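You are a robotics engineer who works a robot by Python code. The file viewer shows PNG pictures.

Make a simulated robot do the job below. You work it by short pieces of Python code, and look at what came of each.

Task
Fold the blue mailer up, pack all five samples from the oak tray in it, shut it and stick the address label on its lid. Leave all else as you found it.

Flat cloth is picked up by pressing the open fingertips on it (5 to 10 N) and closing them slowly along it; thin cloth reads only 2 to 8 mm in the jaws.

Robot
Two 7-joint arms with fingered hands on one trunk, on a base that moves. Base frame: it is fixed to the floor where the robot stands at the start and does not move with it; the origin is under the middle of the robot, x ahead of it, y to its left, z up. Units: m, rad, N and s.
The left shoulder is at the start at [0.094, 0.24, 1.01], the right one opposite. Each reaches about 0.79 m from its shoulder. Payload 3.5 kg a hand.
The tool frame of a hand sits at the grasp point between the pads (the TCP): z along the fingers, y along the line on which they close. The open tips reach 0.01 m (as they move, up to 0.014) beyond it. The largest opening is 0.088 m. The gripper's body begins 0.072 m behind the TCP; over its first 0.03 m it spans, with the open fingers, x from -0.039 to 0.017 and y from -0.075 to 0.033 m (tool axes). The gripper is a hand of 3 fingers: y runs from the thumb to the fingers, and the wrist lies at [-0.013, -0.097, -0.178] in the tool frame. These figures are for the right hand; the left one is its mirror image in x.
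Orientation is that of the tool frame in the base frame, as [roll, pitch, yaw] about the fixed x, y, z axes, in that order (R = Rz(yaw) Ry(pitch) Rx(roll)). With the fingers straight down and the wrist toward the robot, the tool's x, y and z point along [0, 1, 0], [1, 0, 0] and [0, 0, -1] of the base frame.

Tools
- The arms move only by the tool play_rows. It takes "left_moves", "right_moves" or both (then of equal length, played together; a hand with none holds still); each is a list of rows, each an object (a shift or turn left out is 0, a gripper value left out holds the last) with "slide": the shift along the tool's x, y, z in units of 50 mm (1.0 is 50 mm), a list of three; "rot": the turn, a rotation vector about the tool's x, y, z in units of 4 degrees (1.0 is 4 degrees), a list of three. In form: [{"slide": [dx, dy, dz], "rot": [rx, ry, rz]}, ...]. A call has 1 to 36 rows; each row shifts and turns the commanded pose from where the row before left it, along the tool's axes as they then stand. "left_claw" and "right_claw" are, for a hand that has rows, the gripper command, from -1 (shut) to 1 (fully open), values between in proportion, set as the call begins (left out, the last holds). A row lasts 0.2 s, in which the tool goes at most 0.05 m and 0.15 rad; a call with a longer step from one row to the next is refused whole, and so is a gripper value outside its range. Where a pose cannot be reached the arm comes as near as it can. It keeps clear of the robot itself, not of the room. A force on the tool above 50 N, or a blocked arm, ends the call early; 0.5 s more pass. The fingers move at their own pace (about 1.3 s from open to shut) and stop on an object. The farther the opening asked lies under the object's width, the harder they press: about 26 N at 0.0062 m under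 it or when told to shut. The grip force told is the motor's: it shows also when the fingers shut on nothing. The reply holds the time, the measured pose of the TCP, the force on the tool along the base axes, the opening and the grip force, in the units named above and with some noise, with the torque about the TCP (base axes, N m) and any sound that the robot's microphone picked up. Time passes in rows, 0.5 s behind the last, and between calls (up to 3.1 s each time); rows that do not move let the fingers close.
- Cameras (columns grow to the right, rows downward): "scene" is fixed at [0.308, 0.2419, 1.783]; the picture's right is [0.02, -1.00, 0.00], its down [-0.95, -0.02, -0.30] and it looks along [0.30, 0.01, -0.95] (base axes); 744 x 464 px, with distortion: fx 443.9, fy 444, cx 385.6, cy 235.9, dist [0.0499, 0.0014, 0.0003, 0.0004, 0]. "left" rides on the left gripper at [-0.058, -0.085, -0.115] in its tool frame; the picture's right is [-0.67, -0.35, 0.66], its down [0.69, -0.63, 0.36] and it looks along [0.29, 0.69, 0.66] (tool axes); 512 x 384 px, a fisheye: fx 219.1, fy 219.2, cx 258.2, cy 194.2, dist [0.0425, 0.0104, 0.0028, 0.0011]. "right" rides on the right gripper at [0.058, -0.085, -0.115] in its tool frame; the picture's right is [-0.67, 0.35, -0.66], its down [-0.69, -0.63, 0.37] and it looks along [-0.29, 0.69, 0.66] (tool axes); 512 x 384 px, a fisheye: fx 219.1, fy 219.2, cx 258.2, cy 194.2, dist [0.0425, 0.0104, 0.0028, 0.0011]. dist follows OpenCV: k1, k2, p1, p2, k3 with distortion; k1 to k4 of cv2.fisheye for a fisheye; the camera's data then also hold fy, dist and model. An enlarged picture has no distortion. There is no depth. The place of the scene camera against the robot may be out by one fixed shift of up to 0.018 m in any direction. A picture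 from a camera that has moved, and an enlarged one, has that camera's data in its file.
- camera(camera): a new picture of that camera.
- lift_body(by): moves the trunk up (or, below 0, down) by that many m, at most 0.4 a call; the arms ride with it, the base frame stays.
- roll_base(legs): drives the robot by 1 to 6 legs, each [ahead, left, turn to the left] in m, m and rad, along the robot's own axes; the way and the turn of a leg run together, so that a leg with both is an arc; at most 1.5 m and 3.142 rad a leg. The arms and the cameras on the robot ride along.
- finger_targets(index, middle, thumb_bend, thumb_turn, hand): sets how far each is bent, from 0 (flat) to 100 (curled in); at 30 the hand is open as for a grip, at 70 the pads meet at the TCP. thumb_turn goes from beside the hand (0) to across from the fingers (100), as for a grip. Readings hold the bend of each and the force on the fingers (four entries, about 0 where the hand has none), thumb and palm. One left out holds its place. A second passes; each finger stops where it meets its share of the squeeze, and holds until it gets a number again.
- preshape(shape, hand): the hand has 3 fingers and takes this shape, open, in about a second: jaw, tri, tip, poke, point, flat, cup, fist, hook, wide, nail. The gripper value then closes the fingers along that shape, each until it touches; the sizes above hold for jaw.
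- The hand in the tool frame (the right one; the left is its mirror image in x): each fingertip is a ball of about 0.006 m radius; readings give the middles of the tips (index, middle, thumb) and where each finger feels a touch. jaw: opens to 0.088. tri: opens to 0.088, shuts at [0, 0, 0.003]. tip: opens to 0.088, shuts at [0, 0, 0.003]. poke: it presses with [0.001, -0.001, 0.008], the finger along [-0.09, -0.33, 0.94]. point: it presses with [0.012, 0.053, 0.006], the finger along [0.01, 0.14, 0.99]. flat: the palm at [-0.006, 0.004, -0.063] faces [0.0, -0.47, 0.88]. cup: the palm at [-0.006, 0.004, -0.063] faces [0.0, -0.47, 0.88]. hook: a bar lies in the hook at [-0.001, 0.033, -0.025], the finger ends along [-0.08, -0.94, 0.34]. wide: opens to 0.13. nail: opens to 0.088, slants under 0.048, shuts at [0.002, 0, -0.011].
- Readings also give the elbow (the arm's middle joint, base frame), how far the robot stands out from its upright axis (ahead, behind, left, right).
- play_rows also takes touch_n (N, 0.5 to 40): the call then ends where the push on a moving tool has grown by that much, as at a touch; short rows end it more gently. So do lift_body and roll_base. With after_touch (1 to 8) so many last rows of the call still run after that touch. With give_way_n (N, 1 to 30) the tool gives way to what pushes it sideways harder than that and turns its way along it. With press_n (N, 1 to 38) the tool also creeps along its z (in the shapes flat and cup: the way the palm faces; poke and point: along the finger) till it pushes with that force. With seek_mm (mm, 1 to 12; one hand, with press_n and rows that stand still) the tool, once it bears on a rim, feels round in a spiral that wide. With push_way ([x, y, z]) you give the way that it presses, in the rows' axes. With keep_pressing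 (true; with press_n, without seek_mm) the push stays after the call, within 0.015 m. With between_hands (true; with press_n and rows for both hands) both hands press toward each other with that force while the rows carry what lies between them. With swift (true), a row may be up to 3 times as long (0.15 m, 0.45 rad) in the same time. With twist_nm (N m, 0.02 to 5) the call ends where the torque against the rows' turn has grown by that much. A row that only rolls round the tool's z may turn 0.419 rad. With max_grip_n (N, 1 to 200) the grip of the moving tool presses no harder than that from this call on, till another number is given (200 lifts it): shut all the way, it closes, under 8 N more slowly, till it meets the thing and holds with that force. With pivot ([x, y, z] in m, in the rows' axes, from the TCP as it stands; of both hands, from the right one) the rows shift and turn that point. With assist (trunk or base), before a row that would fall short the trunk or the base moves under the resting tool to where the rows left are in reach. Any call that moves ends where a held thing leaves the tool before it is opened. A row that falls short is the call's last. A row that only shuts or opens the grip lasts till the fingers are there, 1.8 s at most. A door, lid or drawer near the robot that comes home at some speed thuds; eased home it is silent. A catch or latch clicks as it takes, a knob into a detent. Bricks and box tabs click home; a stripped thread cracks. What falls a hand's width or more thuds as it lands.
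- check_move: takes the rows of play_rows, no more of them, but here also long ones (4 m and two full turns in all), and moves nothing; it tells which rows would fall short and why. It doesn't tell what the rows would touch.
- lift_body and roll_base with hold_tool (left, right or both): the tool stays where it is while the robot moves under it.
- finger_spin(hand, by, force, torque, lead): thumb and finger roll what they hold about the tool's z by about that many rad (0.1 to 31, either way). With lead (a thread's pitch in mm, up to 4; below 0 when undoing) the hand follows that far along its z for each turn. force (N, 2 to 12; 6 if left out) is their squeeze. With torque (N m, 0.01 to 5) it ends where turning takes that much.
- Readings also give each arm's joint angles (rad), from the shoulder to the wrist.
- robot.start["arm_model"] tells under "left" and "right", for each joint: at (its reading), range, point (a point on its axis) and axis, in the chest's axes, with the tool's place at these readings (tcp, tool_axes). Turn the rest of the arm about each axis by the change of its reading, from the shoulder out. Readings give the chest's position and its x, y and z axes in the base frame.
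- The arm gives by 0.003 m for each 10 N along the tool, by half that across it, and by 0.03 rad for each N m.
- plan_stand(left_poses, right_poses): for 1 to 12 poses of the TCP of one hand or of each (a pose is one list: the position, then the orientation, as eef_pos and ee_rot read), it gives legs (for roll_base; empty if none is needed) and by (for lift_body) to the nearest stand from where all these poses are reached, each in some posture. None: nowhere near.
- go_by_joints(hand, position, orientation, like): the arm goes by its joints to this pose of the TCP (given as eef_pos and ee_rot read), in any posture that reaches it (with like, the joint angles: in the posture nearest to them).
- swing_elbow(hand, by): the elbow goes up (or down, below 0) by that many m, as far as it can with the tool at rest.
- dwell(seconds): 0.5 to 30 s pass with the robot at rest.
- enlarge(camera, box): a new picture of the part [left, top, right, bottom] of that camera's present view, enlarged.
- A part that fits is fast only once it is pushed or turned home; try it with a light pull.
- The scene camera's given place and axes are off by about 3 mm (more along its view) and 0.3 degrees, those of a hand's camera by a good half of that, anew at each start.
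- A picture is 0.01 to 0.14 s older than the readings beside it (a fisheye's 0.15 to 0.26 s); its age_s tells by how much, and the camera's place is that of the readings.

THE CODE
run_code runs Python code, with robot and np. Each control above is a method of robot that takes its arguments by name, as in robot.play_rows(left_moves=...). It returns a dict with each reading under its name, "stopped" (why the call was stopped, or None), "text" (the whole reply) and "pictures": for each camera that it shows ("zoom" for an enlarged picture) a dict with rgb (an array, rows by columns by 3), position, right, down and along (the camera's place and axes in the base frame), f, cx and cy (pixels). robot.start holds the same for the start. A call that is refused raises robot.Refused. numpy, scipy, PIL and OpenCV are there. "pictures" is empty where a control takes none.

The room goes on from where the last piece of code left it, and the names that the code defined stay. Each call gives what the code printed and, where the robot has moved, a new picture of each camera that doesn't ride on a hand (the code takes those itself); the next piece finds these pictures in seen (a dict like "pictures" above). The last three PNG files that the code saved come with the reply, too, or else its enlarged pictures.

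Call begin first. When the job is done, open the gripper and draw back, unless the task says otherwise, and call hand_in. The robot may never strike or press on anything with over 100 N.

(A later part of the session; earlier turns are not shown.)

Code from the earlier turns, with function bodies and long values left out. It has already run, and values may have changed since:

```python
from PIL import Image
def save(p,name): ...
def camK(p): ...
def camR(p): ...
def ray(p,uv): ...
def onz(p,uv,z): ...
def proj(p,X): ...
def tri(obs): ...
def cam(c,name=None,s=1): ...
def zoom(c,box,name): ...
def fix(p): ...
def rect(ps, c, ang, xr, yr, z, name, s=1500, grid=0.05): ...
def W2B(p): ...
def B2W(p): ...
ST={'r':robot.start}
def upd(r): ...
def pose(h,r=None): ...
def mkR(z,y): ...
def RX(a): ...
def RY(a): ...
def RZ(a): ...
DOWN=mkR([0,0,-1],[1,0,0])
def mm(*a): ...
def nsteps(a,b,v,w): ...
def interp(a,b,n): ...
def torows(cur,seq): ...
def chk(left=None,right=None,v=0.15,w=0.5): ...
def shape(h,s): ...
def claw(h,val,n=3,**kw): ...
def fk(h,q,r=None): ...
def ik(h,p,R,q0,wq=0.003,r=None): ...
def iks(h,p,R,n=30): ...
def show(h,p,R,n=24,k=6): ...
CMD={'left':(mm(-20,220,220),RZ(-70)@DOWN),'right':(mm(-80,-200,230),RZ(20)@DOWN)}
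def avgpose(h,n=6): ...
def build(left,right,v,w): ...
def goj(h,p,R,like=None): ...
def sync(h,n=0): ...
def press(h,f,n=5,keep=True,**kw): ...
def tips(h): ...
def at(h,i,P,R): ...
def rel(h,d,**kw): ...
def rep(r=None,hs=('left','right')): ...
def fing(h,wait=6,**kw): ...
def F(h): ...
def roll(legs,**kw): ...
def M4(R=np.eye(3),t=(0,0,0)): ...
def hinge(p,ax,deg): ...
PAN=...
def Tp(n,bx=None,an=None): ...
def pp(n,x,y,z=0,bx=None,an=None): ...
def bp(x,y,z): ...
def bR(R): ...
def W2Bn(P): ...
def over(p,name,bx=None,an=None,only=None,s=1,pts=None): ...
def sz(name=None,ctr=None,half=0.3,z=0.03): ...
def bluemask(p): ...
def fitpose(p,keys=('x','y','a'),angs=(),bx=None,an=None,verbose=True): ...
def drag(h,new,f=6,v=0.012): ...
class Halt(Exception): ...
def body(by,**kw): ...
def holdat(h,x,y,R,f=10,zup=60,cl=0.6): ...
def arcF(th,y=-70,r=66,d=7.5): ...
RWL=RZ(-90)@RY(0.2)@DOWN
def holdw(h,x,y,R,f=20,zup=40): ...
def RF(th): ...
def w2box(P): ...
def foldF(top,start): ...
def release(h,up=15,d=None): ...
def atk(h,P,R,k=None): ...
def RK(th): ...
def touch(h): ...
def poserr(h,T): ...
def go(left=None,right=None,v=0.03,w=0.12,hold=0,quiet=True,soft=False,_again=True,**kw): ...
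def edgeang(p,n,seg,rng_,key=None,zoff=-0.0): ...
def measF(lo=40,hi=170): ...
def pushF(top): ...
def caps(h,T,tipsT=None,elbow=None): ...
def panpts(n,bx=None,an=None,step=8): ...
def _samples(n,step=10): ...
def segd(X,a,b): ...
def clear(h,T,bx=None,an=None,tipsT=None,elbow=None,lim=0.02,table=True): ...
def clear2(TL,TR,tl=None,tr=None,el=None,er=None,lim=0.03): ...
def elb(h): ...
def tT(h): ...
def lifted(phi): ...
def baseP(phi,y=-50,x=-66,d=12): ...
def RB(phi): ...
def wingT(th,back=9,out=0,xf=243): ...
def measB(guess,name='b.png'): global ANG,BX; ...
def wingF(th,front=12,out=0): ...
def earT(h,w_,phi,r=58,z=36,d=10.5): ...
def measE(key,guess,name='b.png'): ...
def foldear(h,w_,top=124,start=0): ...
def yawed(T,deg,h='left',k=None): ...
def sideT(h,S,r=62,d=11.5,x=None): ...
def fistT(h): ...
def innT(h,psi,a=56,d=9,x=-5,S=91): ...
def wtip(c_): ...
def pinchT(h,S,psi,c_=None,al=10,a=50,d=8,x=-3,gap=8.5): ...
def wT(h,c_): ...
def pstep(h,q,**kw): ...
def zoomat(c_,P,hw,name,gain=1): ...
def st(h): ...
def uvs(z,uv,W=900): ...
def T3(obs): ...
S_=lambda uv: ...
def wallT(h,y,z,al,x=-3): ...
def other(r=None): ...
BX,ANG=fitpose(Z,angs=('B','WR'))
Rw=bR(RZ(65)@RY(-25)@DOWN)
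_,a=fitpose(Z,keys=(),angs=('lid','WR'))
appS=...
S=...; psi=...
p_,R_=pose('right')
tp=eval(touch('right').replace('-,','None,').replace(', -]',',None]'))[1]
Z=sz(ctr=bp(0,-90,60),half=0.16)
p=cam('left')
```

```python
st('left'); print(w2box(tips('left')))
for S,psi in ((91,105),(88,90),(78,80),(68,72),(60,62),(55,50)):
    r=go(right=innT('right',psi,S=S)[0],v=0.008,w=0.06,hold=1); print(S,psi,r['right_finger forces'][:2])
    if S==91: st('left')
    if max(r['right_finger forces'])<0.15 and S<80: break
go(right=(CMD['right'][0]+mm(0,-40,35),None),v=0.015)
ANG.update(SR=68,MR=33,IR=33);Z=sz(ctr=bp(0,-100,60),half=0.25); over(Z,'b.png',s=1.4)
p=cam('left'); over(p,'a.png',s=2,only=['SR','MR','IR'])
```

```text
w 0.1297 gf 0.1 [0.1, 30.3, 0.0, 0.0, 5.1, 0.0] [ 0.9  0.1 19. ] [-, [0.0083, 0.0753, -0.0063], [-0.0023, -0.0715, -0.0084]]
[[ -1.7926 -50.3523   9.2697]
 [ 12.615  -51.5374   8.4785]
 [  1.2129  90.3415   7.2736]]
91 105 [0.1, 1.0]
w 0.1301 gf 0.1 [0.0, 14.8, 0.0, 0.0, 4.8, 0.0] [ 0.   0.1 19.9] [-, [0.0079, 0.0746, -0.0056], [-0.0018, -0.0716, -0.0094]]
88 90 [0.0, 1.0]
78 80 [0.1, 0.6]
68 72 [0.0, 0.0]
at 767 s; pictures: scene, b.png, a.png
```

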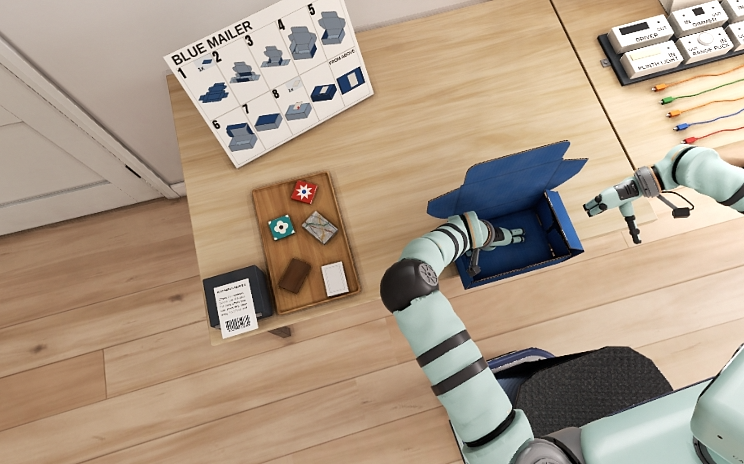

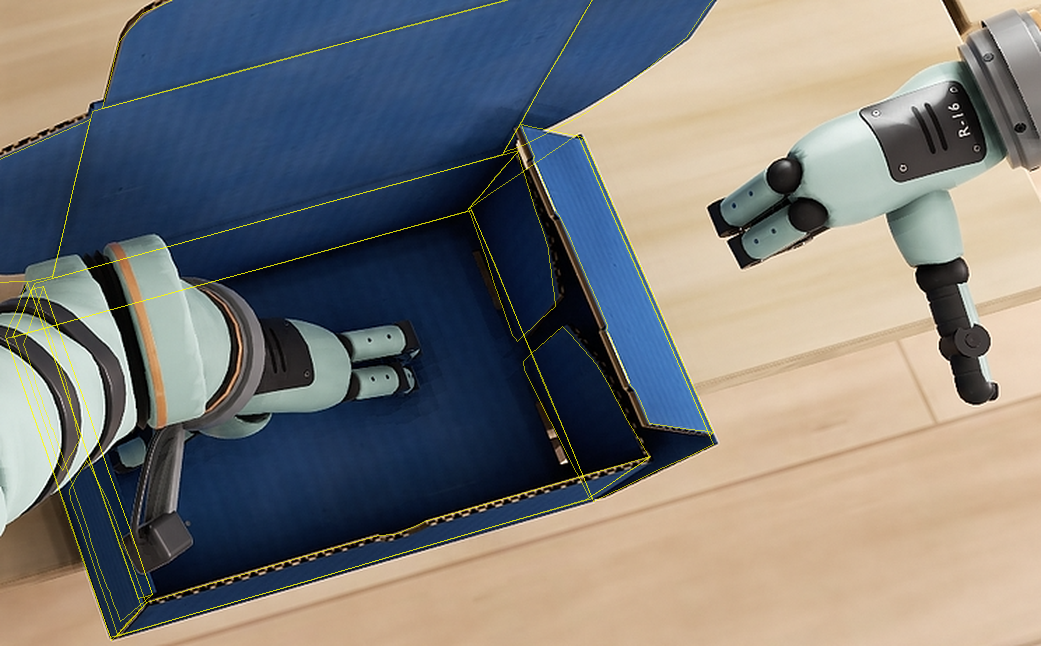

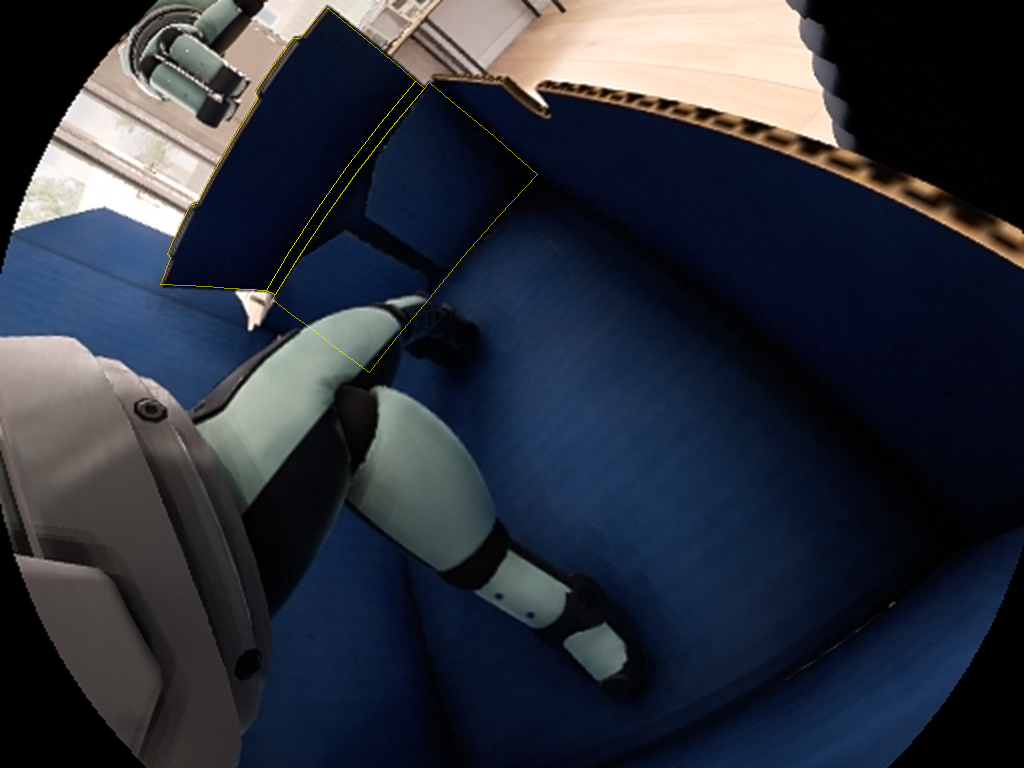

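```python
release('left',10)
go(left=(bp(3,36,25),bR(RWL)),left_claw=0.6,hold=3,v=0.008)
go(left=(bp(3,36,0),None),v=0.003,touch_n=3); press('left',20,n=6); print(w2box(tips('left')))
go(right=(CMD['right'][0]+mm(-10,-90,50),bR(RZ(88)@RY(-15)@DOWN)),v=0.02)
shape('right','wide'); upd(robot.dwell(seconds=1))
go(right=pinchT('right',68,66,1,35,d=30)[0],v=0.015)
planA=[(68,66,1,35),(80,80,1,26),(90,90,1,15),(91,105,1,10),(91,105,0.7,10),(91,105,0.45,10),(91,105,0.2,10),(91,107,0.02,10),(91,112,None,10)]
planC=[(90.5,p_,None,al,a) for p_,al,a in ((122,10,50),(134,8,51),(145,6,52),(155,3,54),(162,0,55))]
for q in planA+planC:
    r=pstep('right',q,gap=12)
    if np.linalg.norm(F('right'))>9 or max(r['right_finger forces'])>10: break
Z=sz(ctr=bp(0,-100,60),half=0.25); over(Z,'b.png',s=1.4,only=['SR','MR','IR'])
p=cam('left'); over(p,'a.png',s=2,only=['SR','MR','IR'])
```

```text
t 773.2 
 l p=[-139.9   35.6    4.4] z=[ 0.01 -0.02 -1.  ] y=[-0.05 -1.    0.02] F=[ 0.5  5.1 19.7] w=0.1054 gf=0.1 ff=[0.0, 17.9, 0.0, 0.0, 2.2, 0.0]
  left_touch: [-, [0.0069, 0.0622, 0.0043], [-0.0001, -0.0596, 0.0021]]
[[ -4.0842 -20.9231   7.6137]
 [  9.712  -22.331    7.9611]
 [  1.4113  94.3864   7.549 ]]
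(68, 66, 1, 35) 1.0 w 0.1297 [0.0, 0.0, 0.0, 0.1, 0.0, 0.0] [-0.3  0.3  0.3] 
(80, 80, 1, 26) 1.0 w 0.1292 [0.0, 0.5, 0.0, 0.0, 0.1, 0.0] [ 0.2 -0.2  0.4] [-, [-0.0095, 0.0739, -0.0055], -]
(90, 90, 1, 15) 1.0 w 0.1297 [0.0, 0.9, 0.0, 0.0, 0.0, 0.0] [-0.6  0.   0.3] [-, [-0.009, 0.0714, -0.0063], -]
(91, 105, 1, 10) 1.0 w 0.1297 [0.1, 1.2, 0.0, 0.0, 0.0, 0.1] [0.2 0.6 0.6] [-, [-0.0086, 0.0703, -0.0061], -]
(91, 105, 0.7, 10) 0.7 w 0.1107 [0.0, 1.0, 0.0, 0.0, 0.0, 0.0] [ 0.4 -0.6  1.2] [-, [-0.0084, 0.0605, 0.0008], -]
(91, 105, 0.45, 10) 0.45 w 0.0958 [0.2, 0.9, 0.1, 0.0, 0.1, 0.0] [-0.8 -0.4  1. ] [-, [-0.0086, 0.0527, 0.0068], -]
(91, 105, 0.2, 10) 0.2 w 0.0783 [0.4, 0.7, 0.0, 0.0, 0.0, 0.1] [0.2 0.9 0.7] [[0.0044, 0.0443, 0.0084], [-0.0072, 0.0471, 0.0099], -]
(91, 107, 0.02, 10) 0.02 w 0.0458 [1.1, 0.1, 0.0, 0.0, 0.3, 0.1] [-0.3 -0.5  0.4] [[0.0052, 0.0262, 0.0066], -, [0.0008, -0.0178, 0.0039]]
(91, 112, None, 10) -0.13 w 0.0539 [0.5, 0.5, 0.0, 0.0, 0.0, 0.0] [-2.  -0.5  0.9] [[0.0047, 0.0307, 0.0081], [-0.0068, 0.033, 0.0102], -]
(90.5, 122, None, 10, 50) -0.18 w 0.0562 [0.1, 1.0, 0.0, 0.1, 0.0, 0.1] [ 1.2 -0.4  0.3] [-, [-0.008, 0.0318, 0.0098], -]
(90.5, 134, None, 8, 51) -0.25 w 0.0493 [1.2, 1.4, 0.1, 0.0, 0.0, 0.0] [0.8 2.6 2.3] [[0.0045, 0.0276, 0.0072], [-0.0086, 0.0294, 0.0086], -]
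(90.5, 145, None, 6, 52) -0.34 w 0.0424 [1.5, 1.0, 0.0, 0.0, 0.0, 0.0] [-1.   0.8  1.9] [[0.005, 0.0236, 0.0055], [-0.0092, 0.0244, 0.0062], -]
(90.5, 155, None, 3, 54) -0.44 w 0.0356 [1.2, 0.8, 0.0, 0.0, 0.1, 0.1] [0.2 1.1 1.9] [[0.0048, 0.0215, 0.006], [-0.0087, 0.0205, 0.0046], -]
(90.5, 162, None, 0, 55) -0.53 w 0.0303 [0.9, 0.9, 0.0, 0.1, 0.0, 0.1] [-0.3  0.3  0.8] [[0.0048, 0.0168, 0.0056], [-0.0089, 0.0172, 0.0055], -]
at 795 s; pictures: scene, b.png, a.png
```

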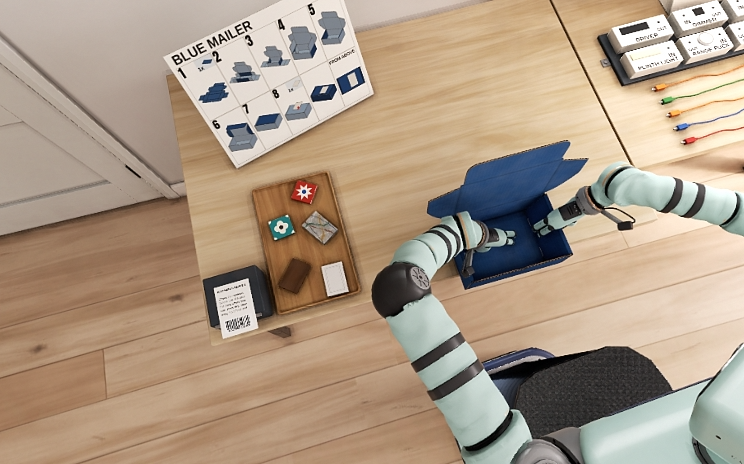

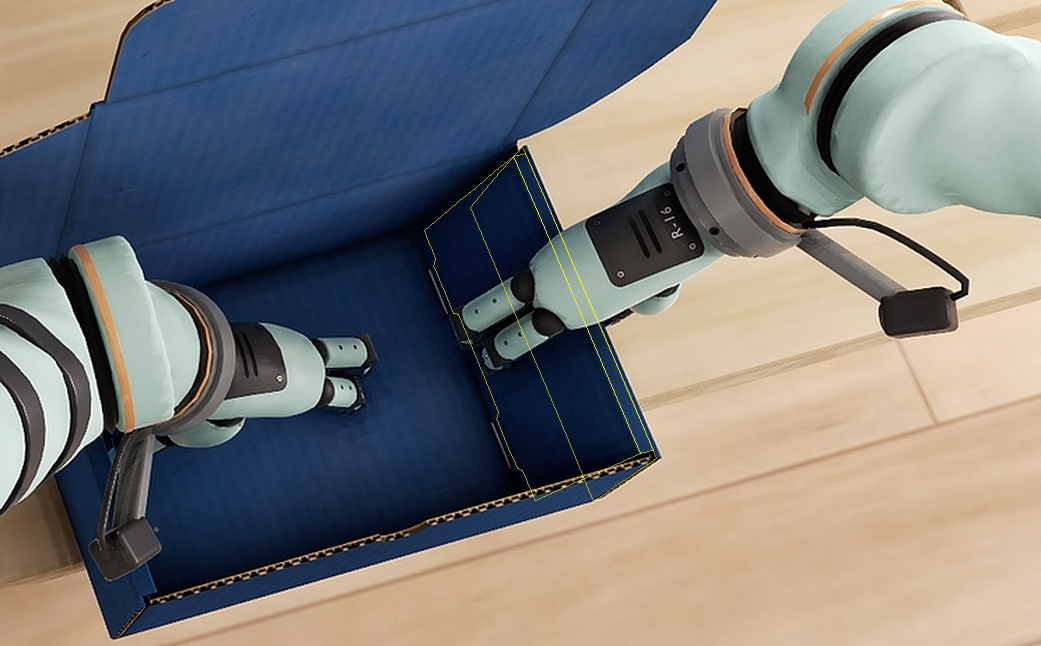

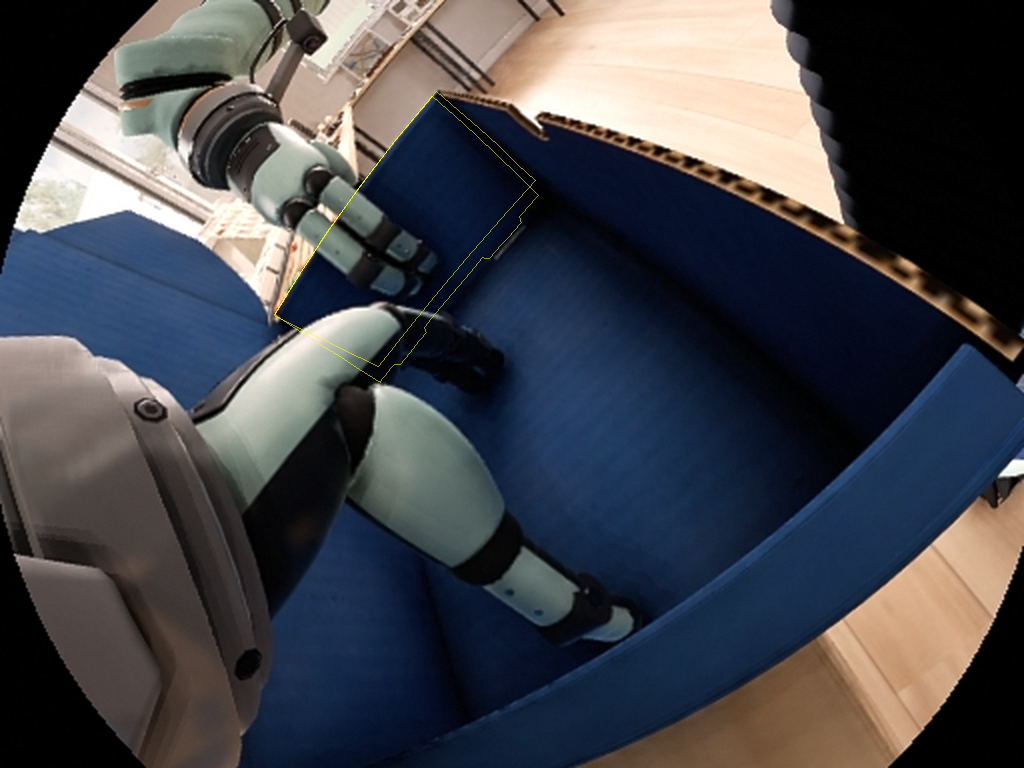

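```python
print(w2box(CMD['right'][0]))
go(right=wallT('right',112,30,-1),hold=1,soft=True,v=0.003,w=0.03); st('right')
go(right=wallT('right',114,30,-1),hold=4,soft=True,v=0.003,right_claw=-0.9); st('right')
for al,y,z in ((2,115.5,31),(5,117,32),(8,118,33)):
    if ST['r']['right_grip_width']<0.012: break
    go(right=wallT('right',y,z,al),hold=3,soft=True,v=0.001,w=0.02); st('right')
go(right=wallT('right',118.5,31,2),hold=3,soft=True,v=0.0015,w=0.02); st('right')
go(right=wallT('right',118.5,31,2),hold=4,soft=True,v=0.0015,right_claw=-1); st('right')
zoomat('left',bp(-10,-112,20),70,'a.png',gain=1.8)
```

```text
[  -3.     -112.3611   33.909 ]
w 0.0313 gf 0.1 [1.1, 1.8, 0.0, 0.0, 0.1, 0.1] [0.5 2.8 1.9] [[0.0047, 0.0174, 0.0061], [-0.0093, 0.0167, 0.005], -]
w 0.0188 gf 25.9 [10.4, 5.3, 0.0, 0.1, 18.8, 0.0] [ 0.3 -2.3 -0.1] [[0.005, 0.0097, 0.0028], [-0.0085, 0.0093, 0.0029], [-0.0003, -0.0073, 0.0009]]
w 0.0106 gf 17.6 [6.9, 3.6, 0.1, 0.1, 14.1, 0.0] [ 1.3 -3.2 -1.1] [[0.0049, 0.0048, 0.0021], [-0.0092, 0.0054, 0.0017], [-0.0004, -0.0039, 0.0015]]
w 0.0094 gf 12.3 [5.5, 4.5, 0.0, 0.0, 9.5, 0.1] [-0.8 -0.  -0.7] [[0.0041, 0.006, 0.0022], [-0.0094, 0.0055, 0.0018], [-0.0001, -0.0028, 0.0024]]
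w 0.0071 gf 25.7 [12.1, 11.0, 0.0, 0.0, 21.3, 0.0] [-4.   2.  -0.9] [[0.0042, 0.0064, 0.0023], [-0.0136, 0.0048, 0.0023], [-0.0013, -0.0042, 0.0016]]
at 803 s; pictures: scene, a.png
```

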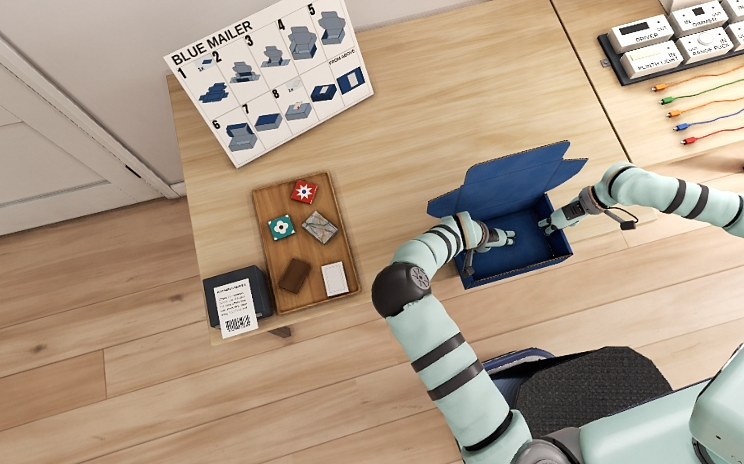

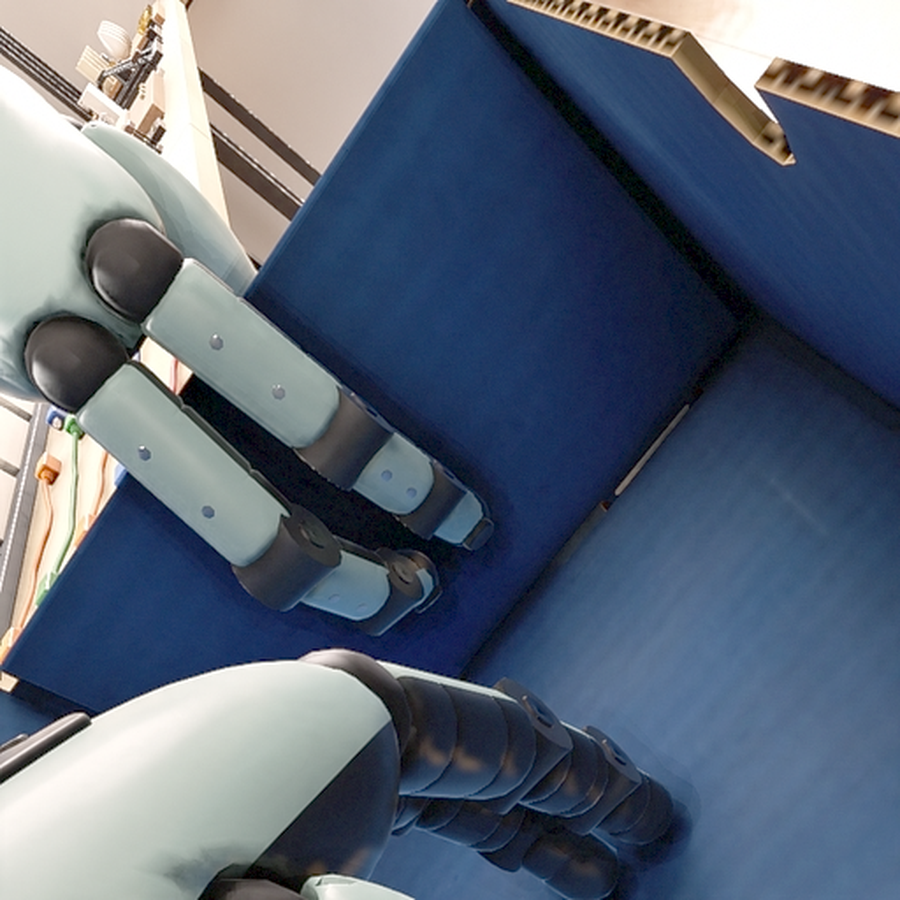

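```python
go(right=wallT('right',118.5,30,0),hold=3,soft=True,v=0.001,w=0.02,right_claw=-0.92); st('right')
go(right=wallT('right',118.5,28.5,-2),hold=3,soft=True,v=0.001,w=0.02); st('right')
zoomat('left',bp(-10,-112,20),70,'a.png',gain=1.8)
```

```text
w 0.0084 gf 14.1 [8.0, 7.5, 0.0, 0.0, 12.4, 0.0] [-0.4  2.2  0.5] [[0.0067, 0.0062, 0.0031], [-0.0095, 0.0051, 0.0024], [-0.0003, -0.0044, 0.0024]]
w 0.0088 gf 15.1 [7.7, 6.9, 0.0, 0.2, 11.3, 0.0] [0.1 3.2 3.8] [[0.0053, 0.0059, 0.0029], [-0.0095, 0.0048, 0.0016], [0.0006, -0.0041, 0.0021]]
at 806 s; pictures: scene, a.png
```

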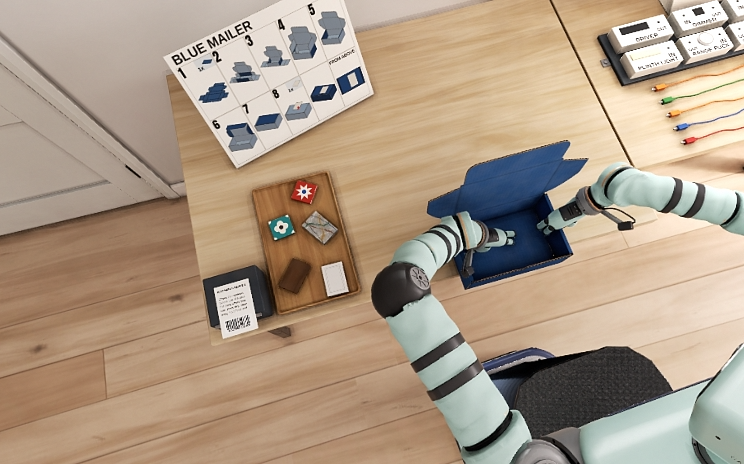

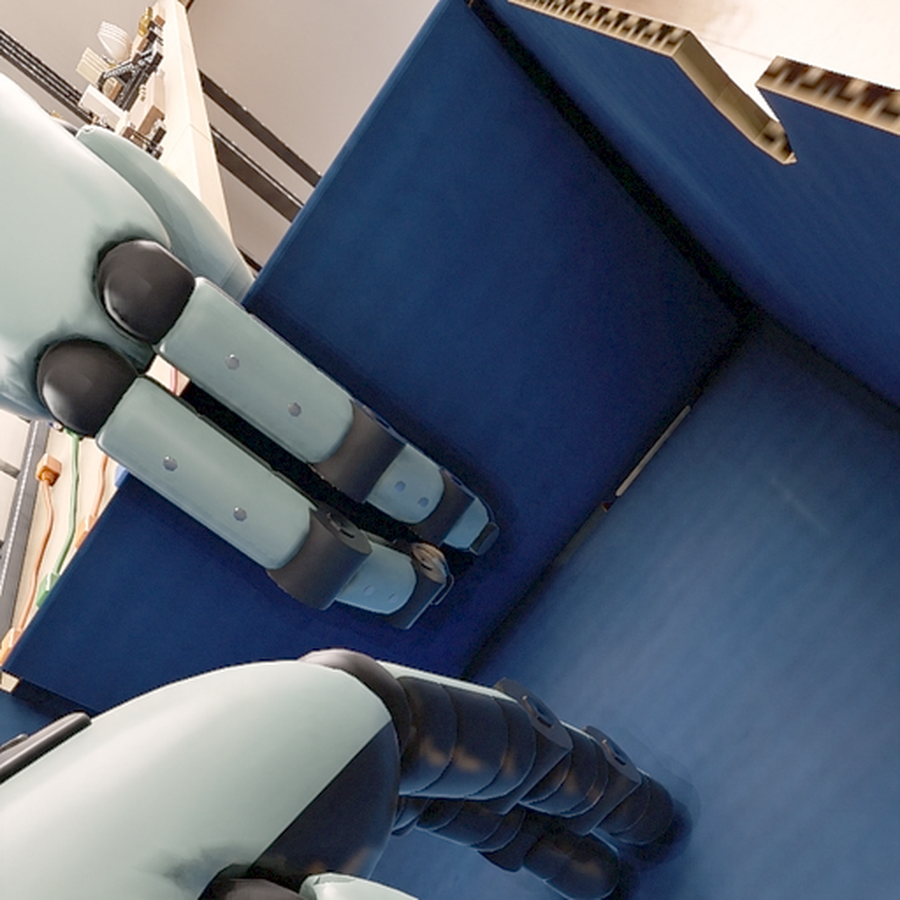

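```python
go(right=wallT('right',116.5,28,-3),hold=3,soft=True,v=0.001,w=0.02); st('right')
go(right=wallT('right',117,28,-3),hold=3,soft=True,v=0.001,w=0.02,right_claw=-0.83); st('right')
zoomat('left',bp(-40,-112,5),30,'a.png',gain=2.2)
go(right=wallT('right',117,28,-3),hold=3,soft=True,v=0.001,w=0.02,right_claw=-0.72); st('right')
zoomat('left',bp(-40,-112,5),30,'b.png',gain=2.2)
Z=sz(ctr=bp(0,-110,30),half=0.1); Image.fromarray(((np.asarray(Z['rgb'])/255.)**0.5*255).astype(np.uint8)).resize((1116,696),Image.LANCZOS).save('c.png')
```

```text
SOUND ['heard: click, click, click, click']
w 0.0096 gf 17.3 [6.5, 6.3, 0.0, 0.0, 13.4, 0.0] [-1.8 -0.4  4.5] [[0.0038, 0.0051, 0.0021], [-0.0089, 0.0049, 0.0013], [0.0, -0.0056, 0.0014]]
w 0.0111 gf 0.1 [0.3, 0.7, 0.0, 0.1, 0.7, 0.1] [0.7 0.3 1.4] [[0.0052, 0.0041, 0.003], [-0.0092, 0.0049, 0.0016], [0.0005, -0.0048, 0.0019]]
   SOUND ['heard: click, click']
w 0.0172 gf 0.1 [0.0, 0.0, 0.1, 0.0, 0.0, 0.0] [ 0.2 -0.5 -1.2]
at 811 s; pictures: scene, a.png, b.png, c.png
```

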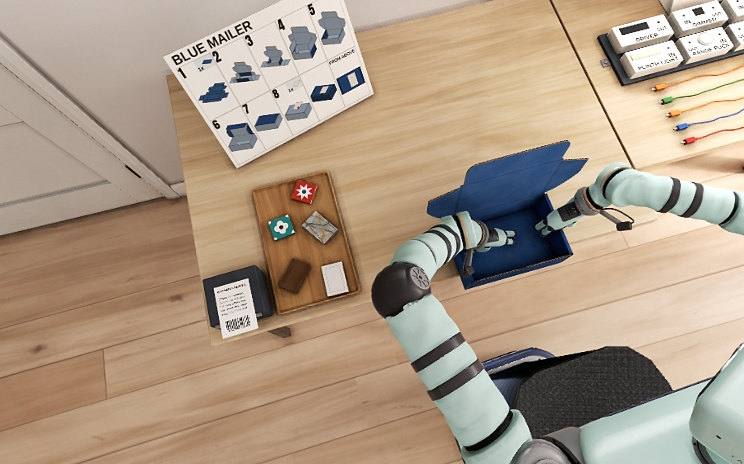

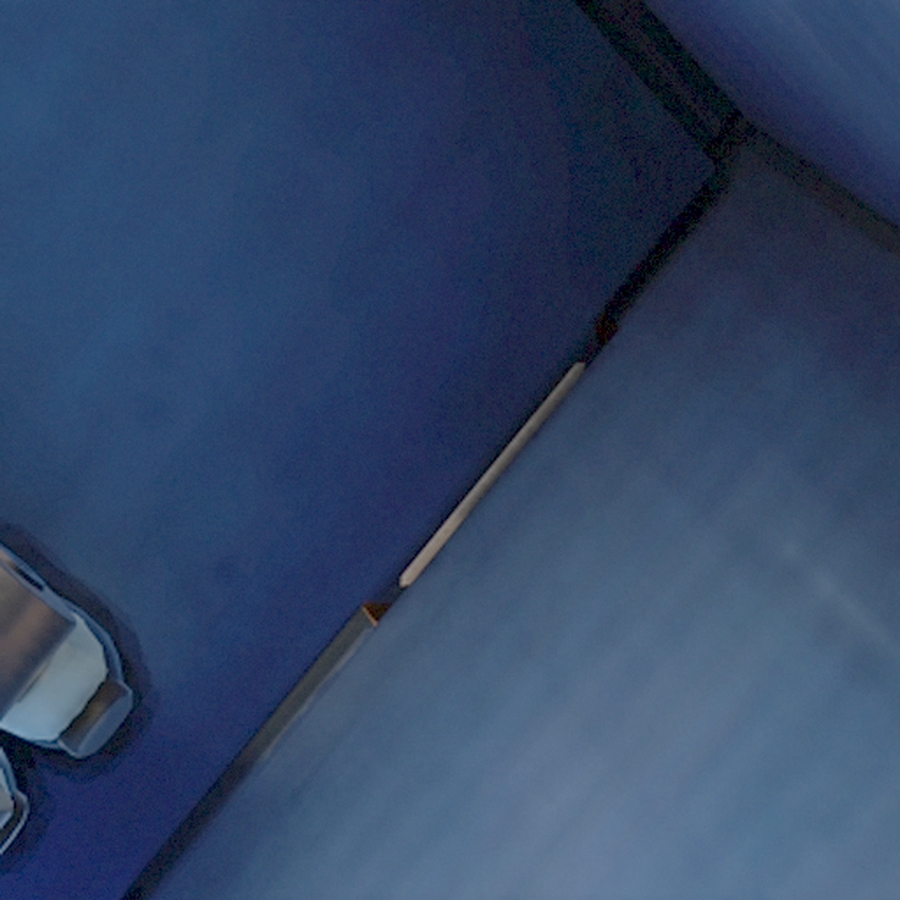

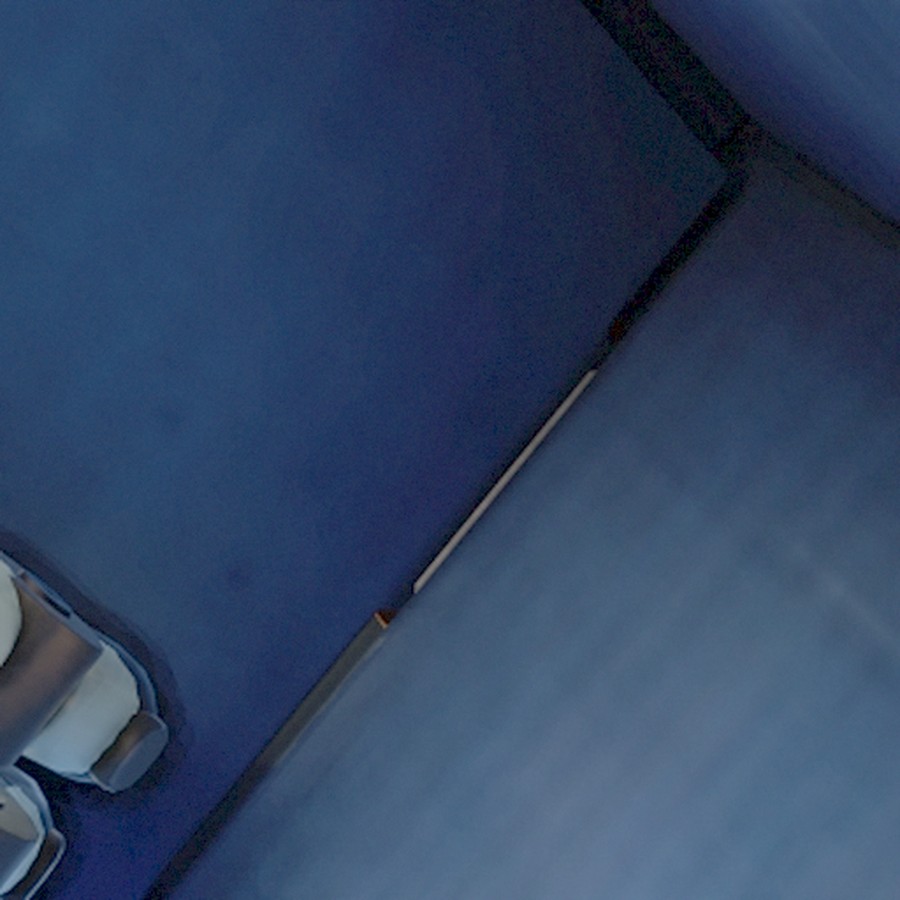

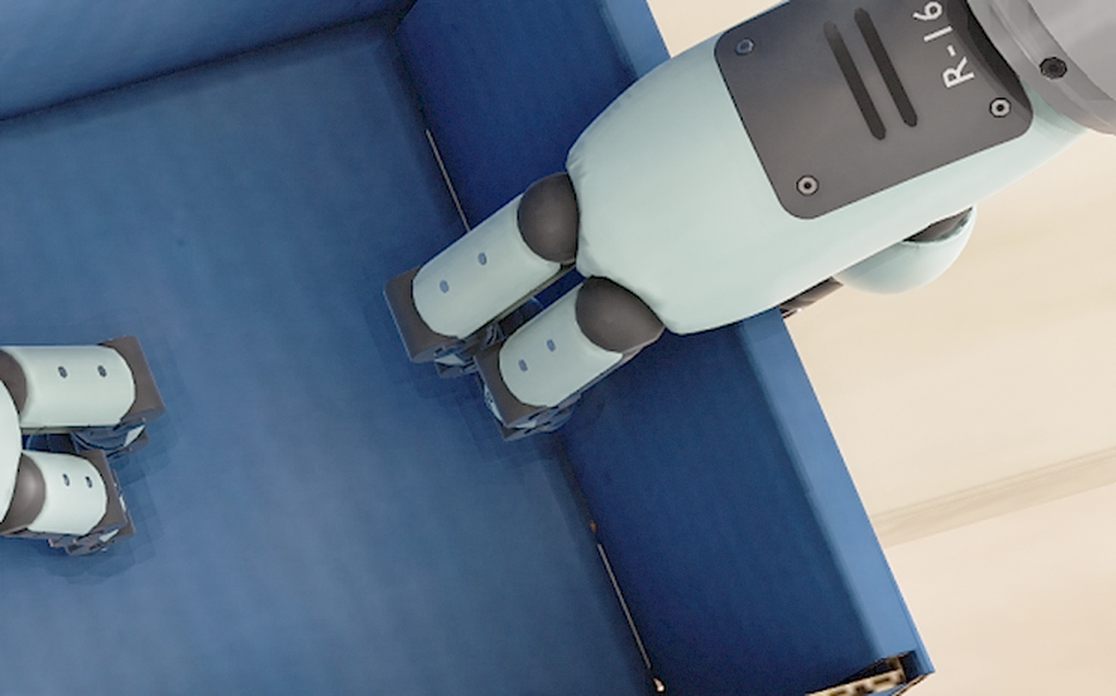

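```python
ANG.update(SR=90,MR=90,IR=90,FeR=90,BeR=90)
print(ANG)
rep()
go(right=wallT('right',120,130,5),right_claw=-0.4,soft=True)
rep()
import inspect
```

```text
{'F': 90, 'B': np.float64(89.96659487419771), 'lid': np.float64(-6.729035106941158), 'WR': np.float64(-1.8586613215155436), 'FeR': 90, 'BeR': 90, 'FeL': 90, 'BeL': 90, 'SL': 90, 'ML': 90, 'IL': 90, 'SR': 90, 'MR': 90, 'IR': 90}
t 811.0 
 l p=[-138.9   33.8    5.5] z=[ 0.   -0.02 -1.  ] y=[-0.05 -1.    0.02] F=[-2.   2.2 18.9] w=0.1043 gf=0.1 ff=[0.0, 17.0, 0.1, 0.0, 2.2, 0.1]
 r p=[-149.7 -118.    28.9] z=[-0.01 -0.05 -1.  ] y=[ 0.05  1.   -0.05] F=[ 0.2 -0.5 -1.2] w=0.0172 gf=0.1 ff=[0.0, 0.0, 0.1, 0.0, 0.0, 0.0]
  left_touch: [-, [0.0077, 0.0611, 0.0047], [-0.002, -0.059, 0.0028]]
  | heard: click, click
t 812.3 
 l p=[-138.1   32.5    5.3] z=[ 0.   -0.02 -1.  ] y=[-0.05 -1.    0.02] F=[-2.1  0.7 20.6] w=0.1050 gf=0.1 ff=[0.0, 16.0, 0.1, 0.0, 3.5, 0.1]
 r p=[-148.3 -121.8  130.9] z=[ 0.    0.09 -1.  ] y=[0.05 0.99 0.09] F=[-0.8  0.8  0.5] w=0.0382 gf=0.1 ff=[0.0, 0.1, 0.0, 0.0, 0.0, 0.0]
  left_touch: [-, [0.0072, 0.0609, 0.0039], [-0.0014, -0.0596, 0.0019]]
at 812 s; pictures: scene
```

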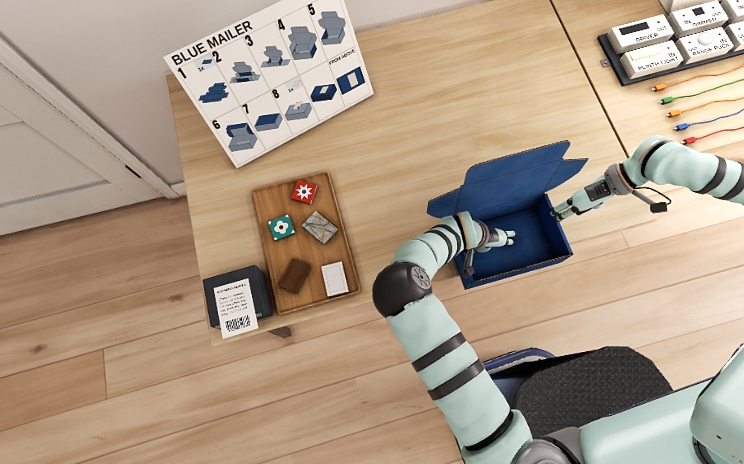

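```python
p=sz('a.png',half=0.25)
z=robot.enlarge(camera='scene',box=[205,85,315,160])['pictures']['zoom']; save(z,'b.png')
c=cam('right','c.png',2)
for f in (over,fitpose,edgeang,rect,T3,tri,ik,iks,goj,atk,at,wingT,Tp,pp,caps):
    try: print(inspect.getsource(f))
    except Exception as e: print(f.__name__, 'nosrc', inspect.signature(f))
print(PAN)
```

```text
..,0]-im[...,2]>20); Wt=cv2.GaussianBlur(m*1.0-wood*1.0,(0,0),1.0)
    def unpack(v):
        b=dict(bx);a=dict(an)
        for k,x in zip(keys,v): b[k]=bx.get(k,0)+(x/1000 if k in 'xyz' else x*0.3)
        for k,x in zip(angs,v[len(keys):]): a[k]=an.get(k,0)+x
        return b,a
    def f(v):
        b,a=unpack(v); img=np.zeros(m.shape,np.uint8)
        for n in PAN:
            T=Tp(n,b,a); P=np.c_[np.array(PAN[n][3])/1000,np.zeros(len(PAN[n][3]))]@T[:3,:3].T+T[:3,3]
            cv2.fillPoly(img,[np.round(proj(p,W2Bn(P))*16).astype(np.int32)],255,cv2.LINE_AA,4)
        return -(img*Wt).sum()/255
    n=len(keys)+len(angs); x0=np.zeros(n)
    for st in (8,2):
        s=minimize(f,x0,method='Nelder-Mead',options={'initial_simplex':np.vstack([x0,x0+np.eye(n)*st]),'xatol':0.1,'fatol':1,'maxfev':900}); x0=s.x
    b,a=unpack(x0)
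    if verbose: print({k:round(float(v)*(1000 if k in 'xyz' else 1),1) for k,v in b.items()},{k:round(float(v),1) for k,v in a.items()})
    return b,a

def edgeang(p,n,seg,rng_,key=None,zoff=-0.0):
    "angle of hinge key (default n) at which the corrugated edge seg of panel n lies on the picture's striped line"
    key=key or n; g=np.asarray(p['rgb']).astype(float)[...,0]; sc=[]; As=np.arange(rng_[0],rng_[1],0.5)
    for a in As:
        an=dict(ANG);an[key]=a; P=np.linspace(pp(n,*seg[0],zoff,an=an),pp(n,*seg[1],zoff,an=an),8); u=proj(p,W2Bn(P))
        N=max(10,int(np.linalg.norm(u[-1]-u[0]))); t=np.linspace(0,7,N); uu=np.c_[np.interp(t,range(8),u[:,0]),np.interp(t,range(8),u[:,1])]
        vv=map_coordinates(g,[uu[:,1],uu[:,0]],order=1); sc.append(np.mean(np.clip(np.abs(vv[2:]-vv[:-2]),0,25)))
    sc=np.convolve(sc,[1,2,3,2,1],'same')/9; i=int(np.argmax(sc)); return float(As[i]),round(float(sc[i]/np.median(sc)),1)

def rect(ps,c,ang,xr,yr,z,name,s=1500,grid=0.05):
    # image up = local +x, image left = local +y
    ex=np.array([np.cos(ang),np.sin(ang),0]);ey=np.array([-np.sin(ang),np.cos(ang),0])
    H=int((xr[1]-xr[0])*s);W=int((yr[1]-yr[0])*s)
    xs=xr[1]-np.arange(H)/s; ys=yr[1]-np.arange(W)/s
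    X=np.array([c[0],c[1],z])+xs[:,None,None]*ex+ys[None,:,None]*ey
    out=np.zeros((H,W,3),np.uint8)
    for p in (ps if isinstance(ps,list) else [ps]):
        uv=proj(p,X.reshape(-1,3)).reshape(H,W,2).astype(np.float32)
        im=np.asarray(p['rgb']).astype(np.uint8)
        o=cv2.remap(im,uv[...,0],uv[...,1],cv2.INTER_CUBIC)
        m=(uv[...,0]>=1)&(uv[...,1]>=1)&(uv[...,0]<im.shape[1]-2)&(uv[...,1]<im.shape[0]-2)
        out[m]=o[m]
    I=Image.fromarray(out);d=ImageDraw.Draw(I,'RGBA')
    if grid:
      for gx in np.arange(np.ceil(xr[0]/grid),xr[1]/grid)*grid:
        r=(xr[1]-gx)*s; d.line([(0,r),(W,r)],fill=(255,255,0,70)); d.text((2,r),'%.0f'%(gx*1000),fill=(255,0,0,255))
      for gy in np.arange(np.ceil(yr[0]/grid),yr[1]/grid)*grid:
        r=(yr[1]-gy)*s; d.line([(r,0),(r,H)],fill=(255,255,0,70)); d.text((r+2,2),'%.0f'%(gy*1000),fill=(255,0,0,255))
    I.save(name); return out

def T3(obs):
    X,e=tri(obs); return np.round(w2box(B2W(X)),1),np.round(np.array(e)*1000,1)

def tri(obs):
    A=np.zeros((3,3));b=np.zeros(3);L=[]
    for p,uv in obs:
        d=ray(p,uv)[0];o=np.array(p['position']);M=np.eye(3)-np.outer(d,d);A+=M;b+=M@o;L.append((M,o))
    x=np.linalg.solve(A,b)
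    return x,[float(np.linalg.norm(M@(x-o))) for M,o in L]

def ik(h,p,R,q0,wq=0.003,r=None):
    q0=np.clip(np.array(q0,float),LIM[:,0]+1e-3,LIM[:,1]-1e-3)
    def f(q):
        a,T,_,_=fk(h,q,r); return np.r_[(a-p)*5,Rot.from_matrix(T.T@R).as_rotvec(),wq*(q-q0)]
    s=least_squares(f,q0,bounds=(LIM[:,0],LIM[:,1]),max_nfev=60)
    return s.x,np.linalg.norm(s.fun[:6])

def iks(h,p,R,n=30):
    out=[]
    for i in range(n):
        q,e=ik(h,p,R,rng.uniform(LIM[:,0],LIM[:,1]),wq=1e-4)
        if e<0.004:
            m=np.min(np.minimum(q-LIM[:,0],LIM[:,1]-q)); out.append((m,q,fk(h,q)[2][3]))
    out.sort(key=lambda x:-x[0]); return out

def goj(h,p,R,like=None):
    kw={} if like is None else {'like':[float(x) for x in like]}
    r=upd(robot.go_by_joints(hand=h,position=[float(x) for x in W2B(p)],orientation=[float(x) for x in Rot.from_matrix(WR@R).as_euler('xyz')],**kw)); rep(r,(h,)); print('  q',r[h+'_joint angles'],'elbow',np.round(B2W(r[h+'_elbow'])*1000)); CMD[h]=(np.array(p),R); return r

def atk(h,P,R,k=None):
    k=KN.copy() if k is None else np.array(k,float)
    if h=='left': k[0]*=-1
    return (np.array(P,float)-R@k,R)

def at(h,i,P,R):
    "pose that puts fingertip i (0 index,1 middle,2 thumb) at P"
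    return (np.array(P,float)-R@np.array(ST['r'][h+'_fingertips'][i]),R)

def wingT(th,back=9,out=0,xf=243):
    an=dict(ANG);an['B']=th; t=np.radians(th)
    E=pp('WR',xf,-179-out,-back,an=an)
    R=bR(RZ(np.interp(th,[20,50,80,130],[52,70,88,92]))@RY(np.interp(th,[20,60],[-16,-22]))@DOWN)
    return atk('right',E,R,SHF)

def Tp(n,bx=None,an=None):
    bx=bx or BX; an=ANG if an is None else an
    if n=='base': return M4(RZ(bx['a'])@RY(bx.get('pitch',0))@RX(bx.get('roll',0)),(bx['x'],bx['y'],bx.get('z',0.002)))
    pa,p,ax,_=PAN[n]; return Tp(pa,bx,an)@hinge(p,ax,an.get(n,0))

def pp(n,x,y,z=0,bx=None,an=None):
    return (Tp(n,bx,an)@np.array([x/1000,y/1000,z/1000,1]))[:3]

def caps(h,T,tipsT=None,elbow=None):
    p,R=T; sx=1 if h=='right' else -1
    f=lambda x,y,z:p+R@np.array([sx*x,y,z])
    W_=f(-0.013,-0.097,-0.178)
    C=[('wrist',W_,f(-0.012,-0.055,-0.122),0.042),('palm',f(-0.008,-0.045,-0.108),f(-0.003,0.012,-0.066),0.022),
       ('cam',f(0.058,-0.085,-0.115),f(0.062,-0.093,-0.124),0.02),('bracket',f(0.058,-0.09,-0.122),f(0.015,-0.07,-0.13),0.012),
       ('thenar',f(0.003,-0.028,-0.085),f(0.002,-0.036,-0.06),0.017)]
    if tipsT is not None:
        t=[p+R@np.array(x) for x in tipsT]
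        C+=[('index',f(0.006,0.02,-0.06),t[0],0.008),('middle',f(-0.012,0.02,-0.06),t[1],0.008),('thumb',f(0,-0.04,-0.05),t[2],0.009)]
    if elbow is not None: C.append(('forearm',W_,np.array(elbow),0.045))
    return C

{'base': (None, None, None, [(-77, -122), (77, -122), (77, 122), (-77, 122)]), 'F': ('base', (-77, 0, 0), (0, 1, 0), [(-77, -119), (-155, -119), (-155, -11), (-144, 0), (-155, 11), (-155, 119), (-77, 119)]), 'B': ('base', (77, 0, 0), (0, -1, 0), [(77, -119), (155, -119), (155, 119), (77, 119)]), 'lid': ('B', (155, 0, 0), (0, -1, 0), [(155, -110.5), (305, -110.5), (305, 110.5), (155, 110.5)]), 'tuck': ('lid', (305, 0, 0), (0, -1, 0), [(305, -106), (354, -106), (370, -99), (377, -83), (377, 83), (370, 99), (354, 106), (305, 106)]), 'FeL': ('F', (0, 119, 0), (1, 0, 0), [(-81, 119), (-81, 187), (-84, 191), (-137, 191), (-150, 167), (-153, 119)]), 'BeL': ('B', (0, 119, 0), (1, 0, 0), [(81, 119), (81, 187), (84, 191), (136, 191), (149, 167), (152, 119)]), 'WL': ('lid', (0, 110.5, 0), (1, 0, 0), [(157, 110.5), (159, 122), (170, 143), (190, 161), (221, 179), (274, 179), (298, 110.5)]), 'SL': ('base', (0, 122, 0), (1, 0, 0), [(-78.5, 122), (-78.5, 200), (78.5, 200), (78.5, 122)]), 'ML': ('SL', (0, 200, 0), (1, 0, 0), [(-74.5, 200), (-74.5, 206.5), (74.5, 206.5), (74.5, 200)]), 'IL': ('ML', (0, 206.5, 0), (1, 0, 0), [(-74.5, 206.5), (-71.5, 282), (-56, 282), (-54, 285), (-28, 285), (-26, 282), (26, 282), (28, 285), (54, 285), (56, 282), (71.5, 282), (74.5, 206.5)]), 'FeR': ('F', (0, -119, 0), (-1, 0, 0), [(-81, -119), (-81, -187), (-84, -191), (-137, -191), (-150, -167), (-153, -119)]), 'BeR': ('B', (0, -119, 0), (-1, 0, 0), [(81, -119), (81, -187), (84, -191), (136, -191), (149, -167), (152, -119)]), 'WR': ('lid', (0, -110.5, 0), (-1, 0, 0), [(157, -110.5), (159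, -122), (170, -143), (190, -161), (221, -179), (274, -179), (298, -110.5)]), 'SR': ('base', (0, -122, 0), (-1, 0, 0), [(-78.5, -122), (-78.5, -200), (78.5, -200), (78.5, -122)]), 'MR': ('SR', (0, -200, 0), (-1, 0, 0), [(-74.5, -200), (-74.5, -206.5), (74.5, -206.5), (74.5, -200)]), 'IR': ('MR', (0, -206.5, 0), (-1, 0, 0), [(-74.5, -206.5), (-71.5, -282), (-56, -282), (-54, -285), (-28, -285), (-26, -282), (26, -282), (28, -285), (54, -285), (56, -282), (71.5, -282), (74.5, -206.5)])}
at 812 s; pictures: a.png, b.png, c.png
```

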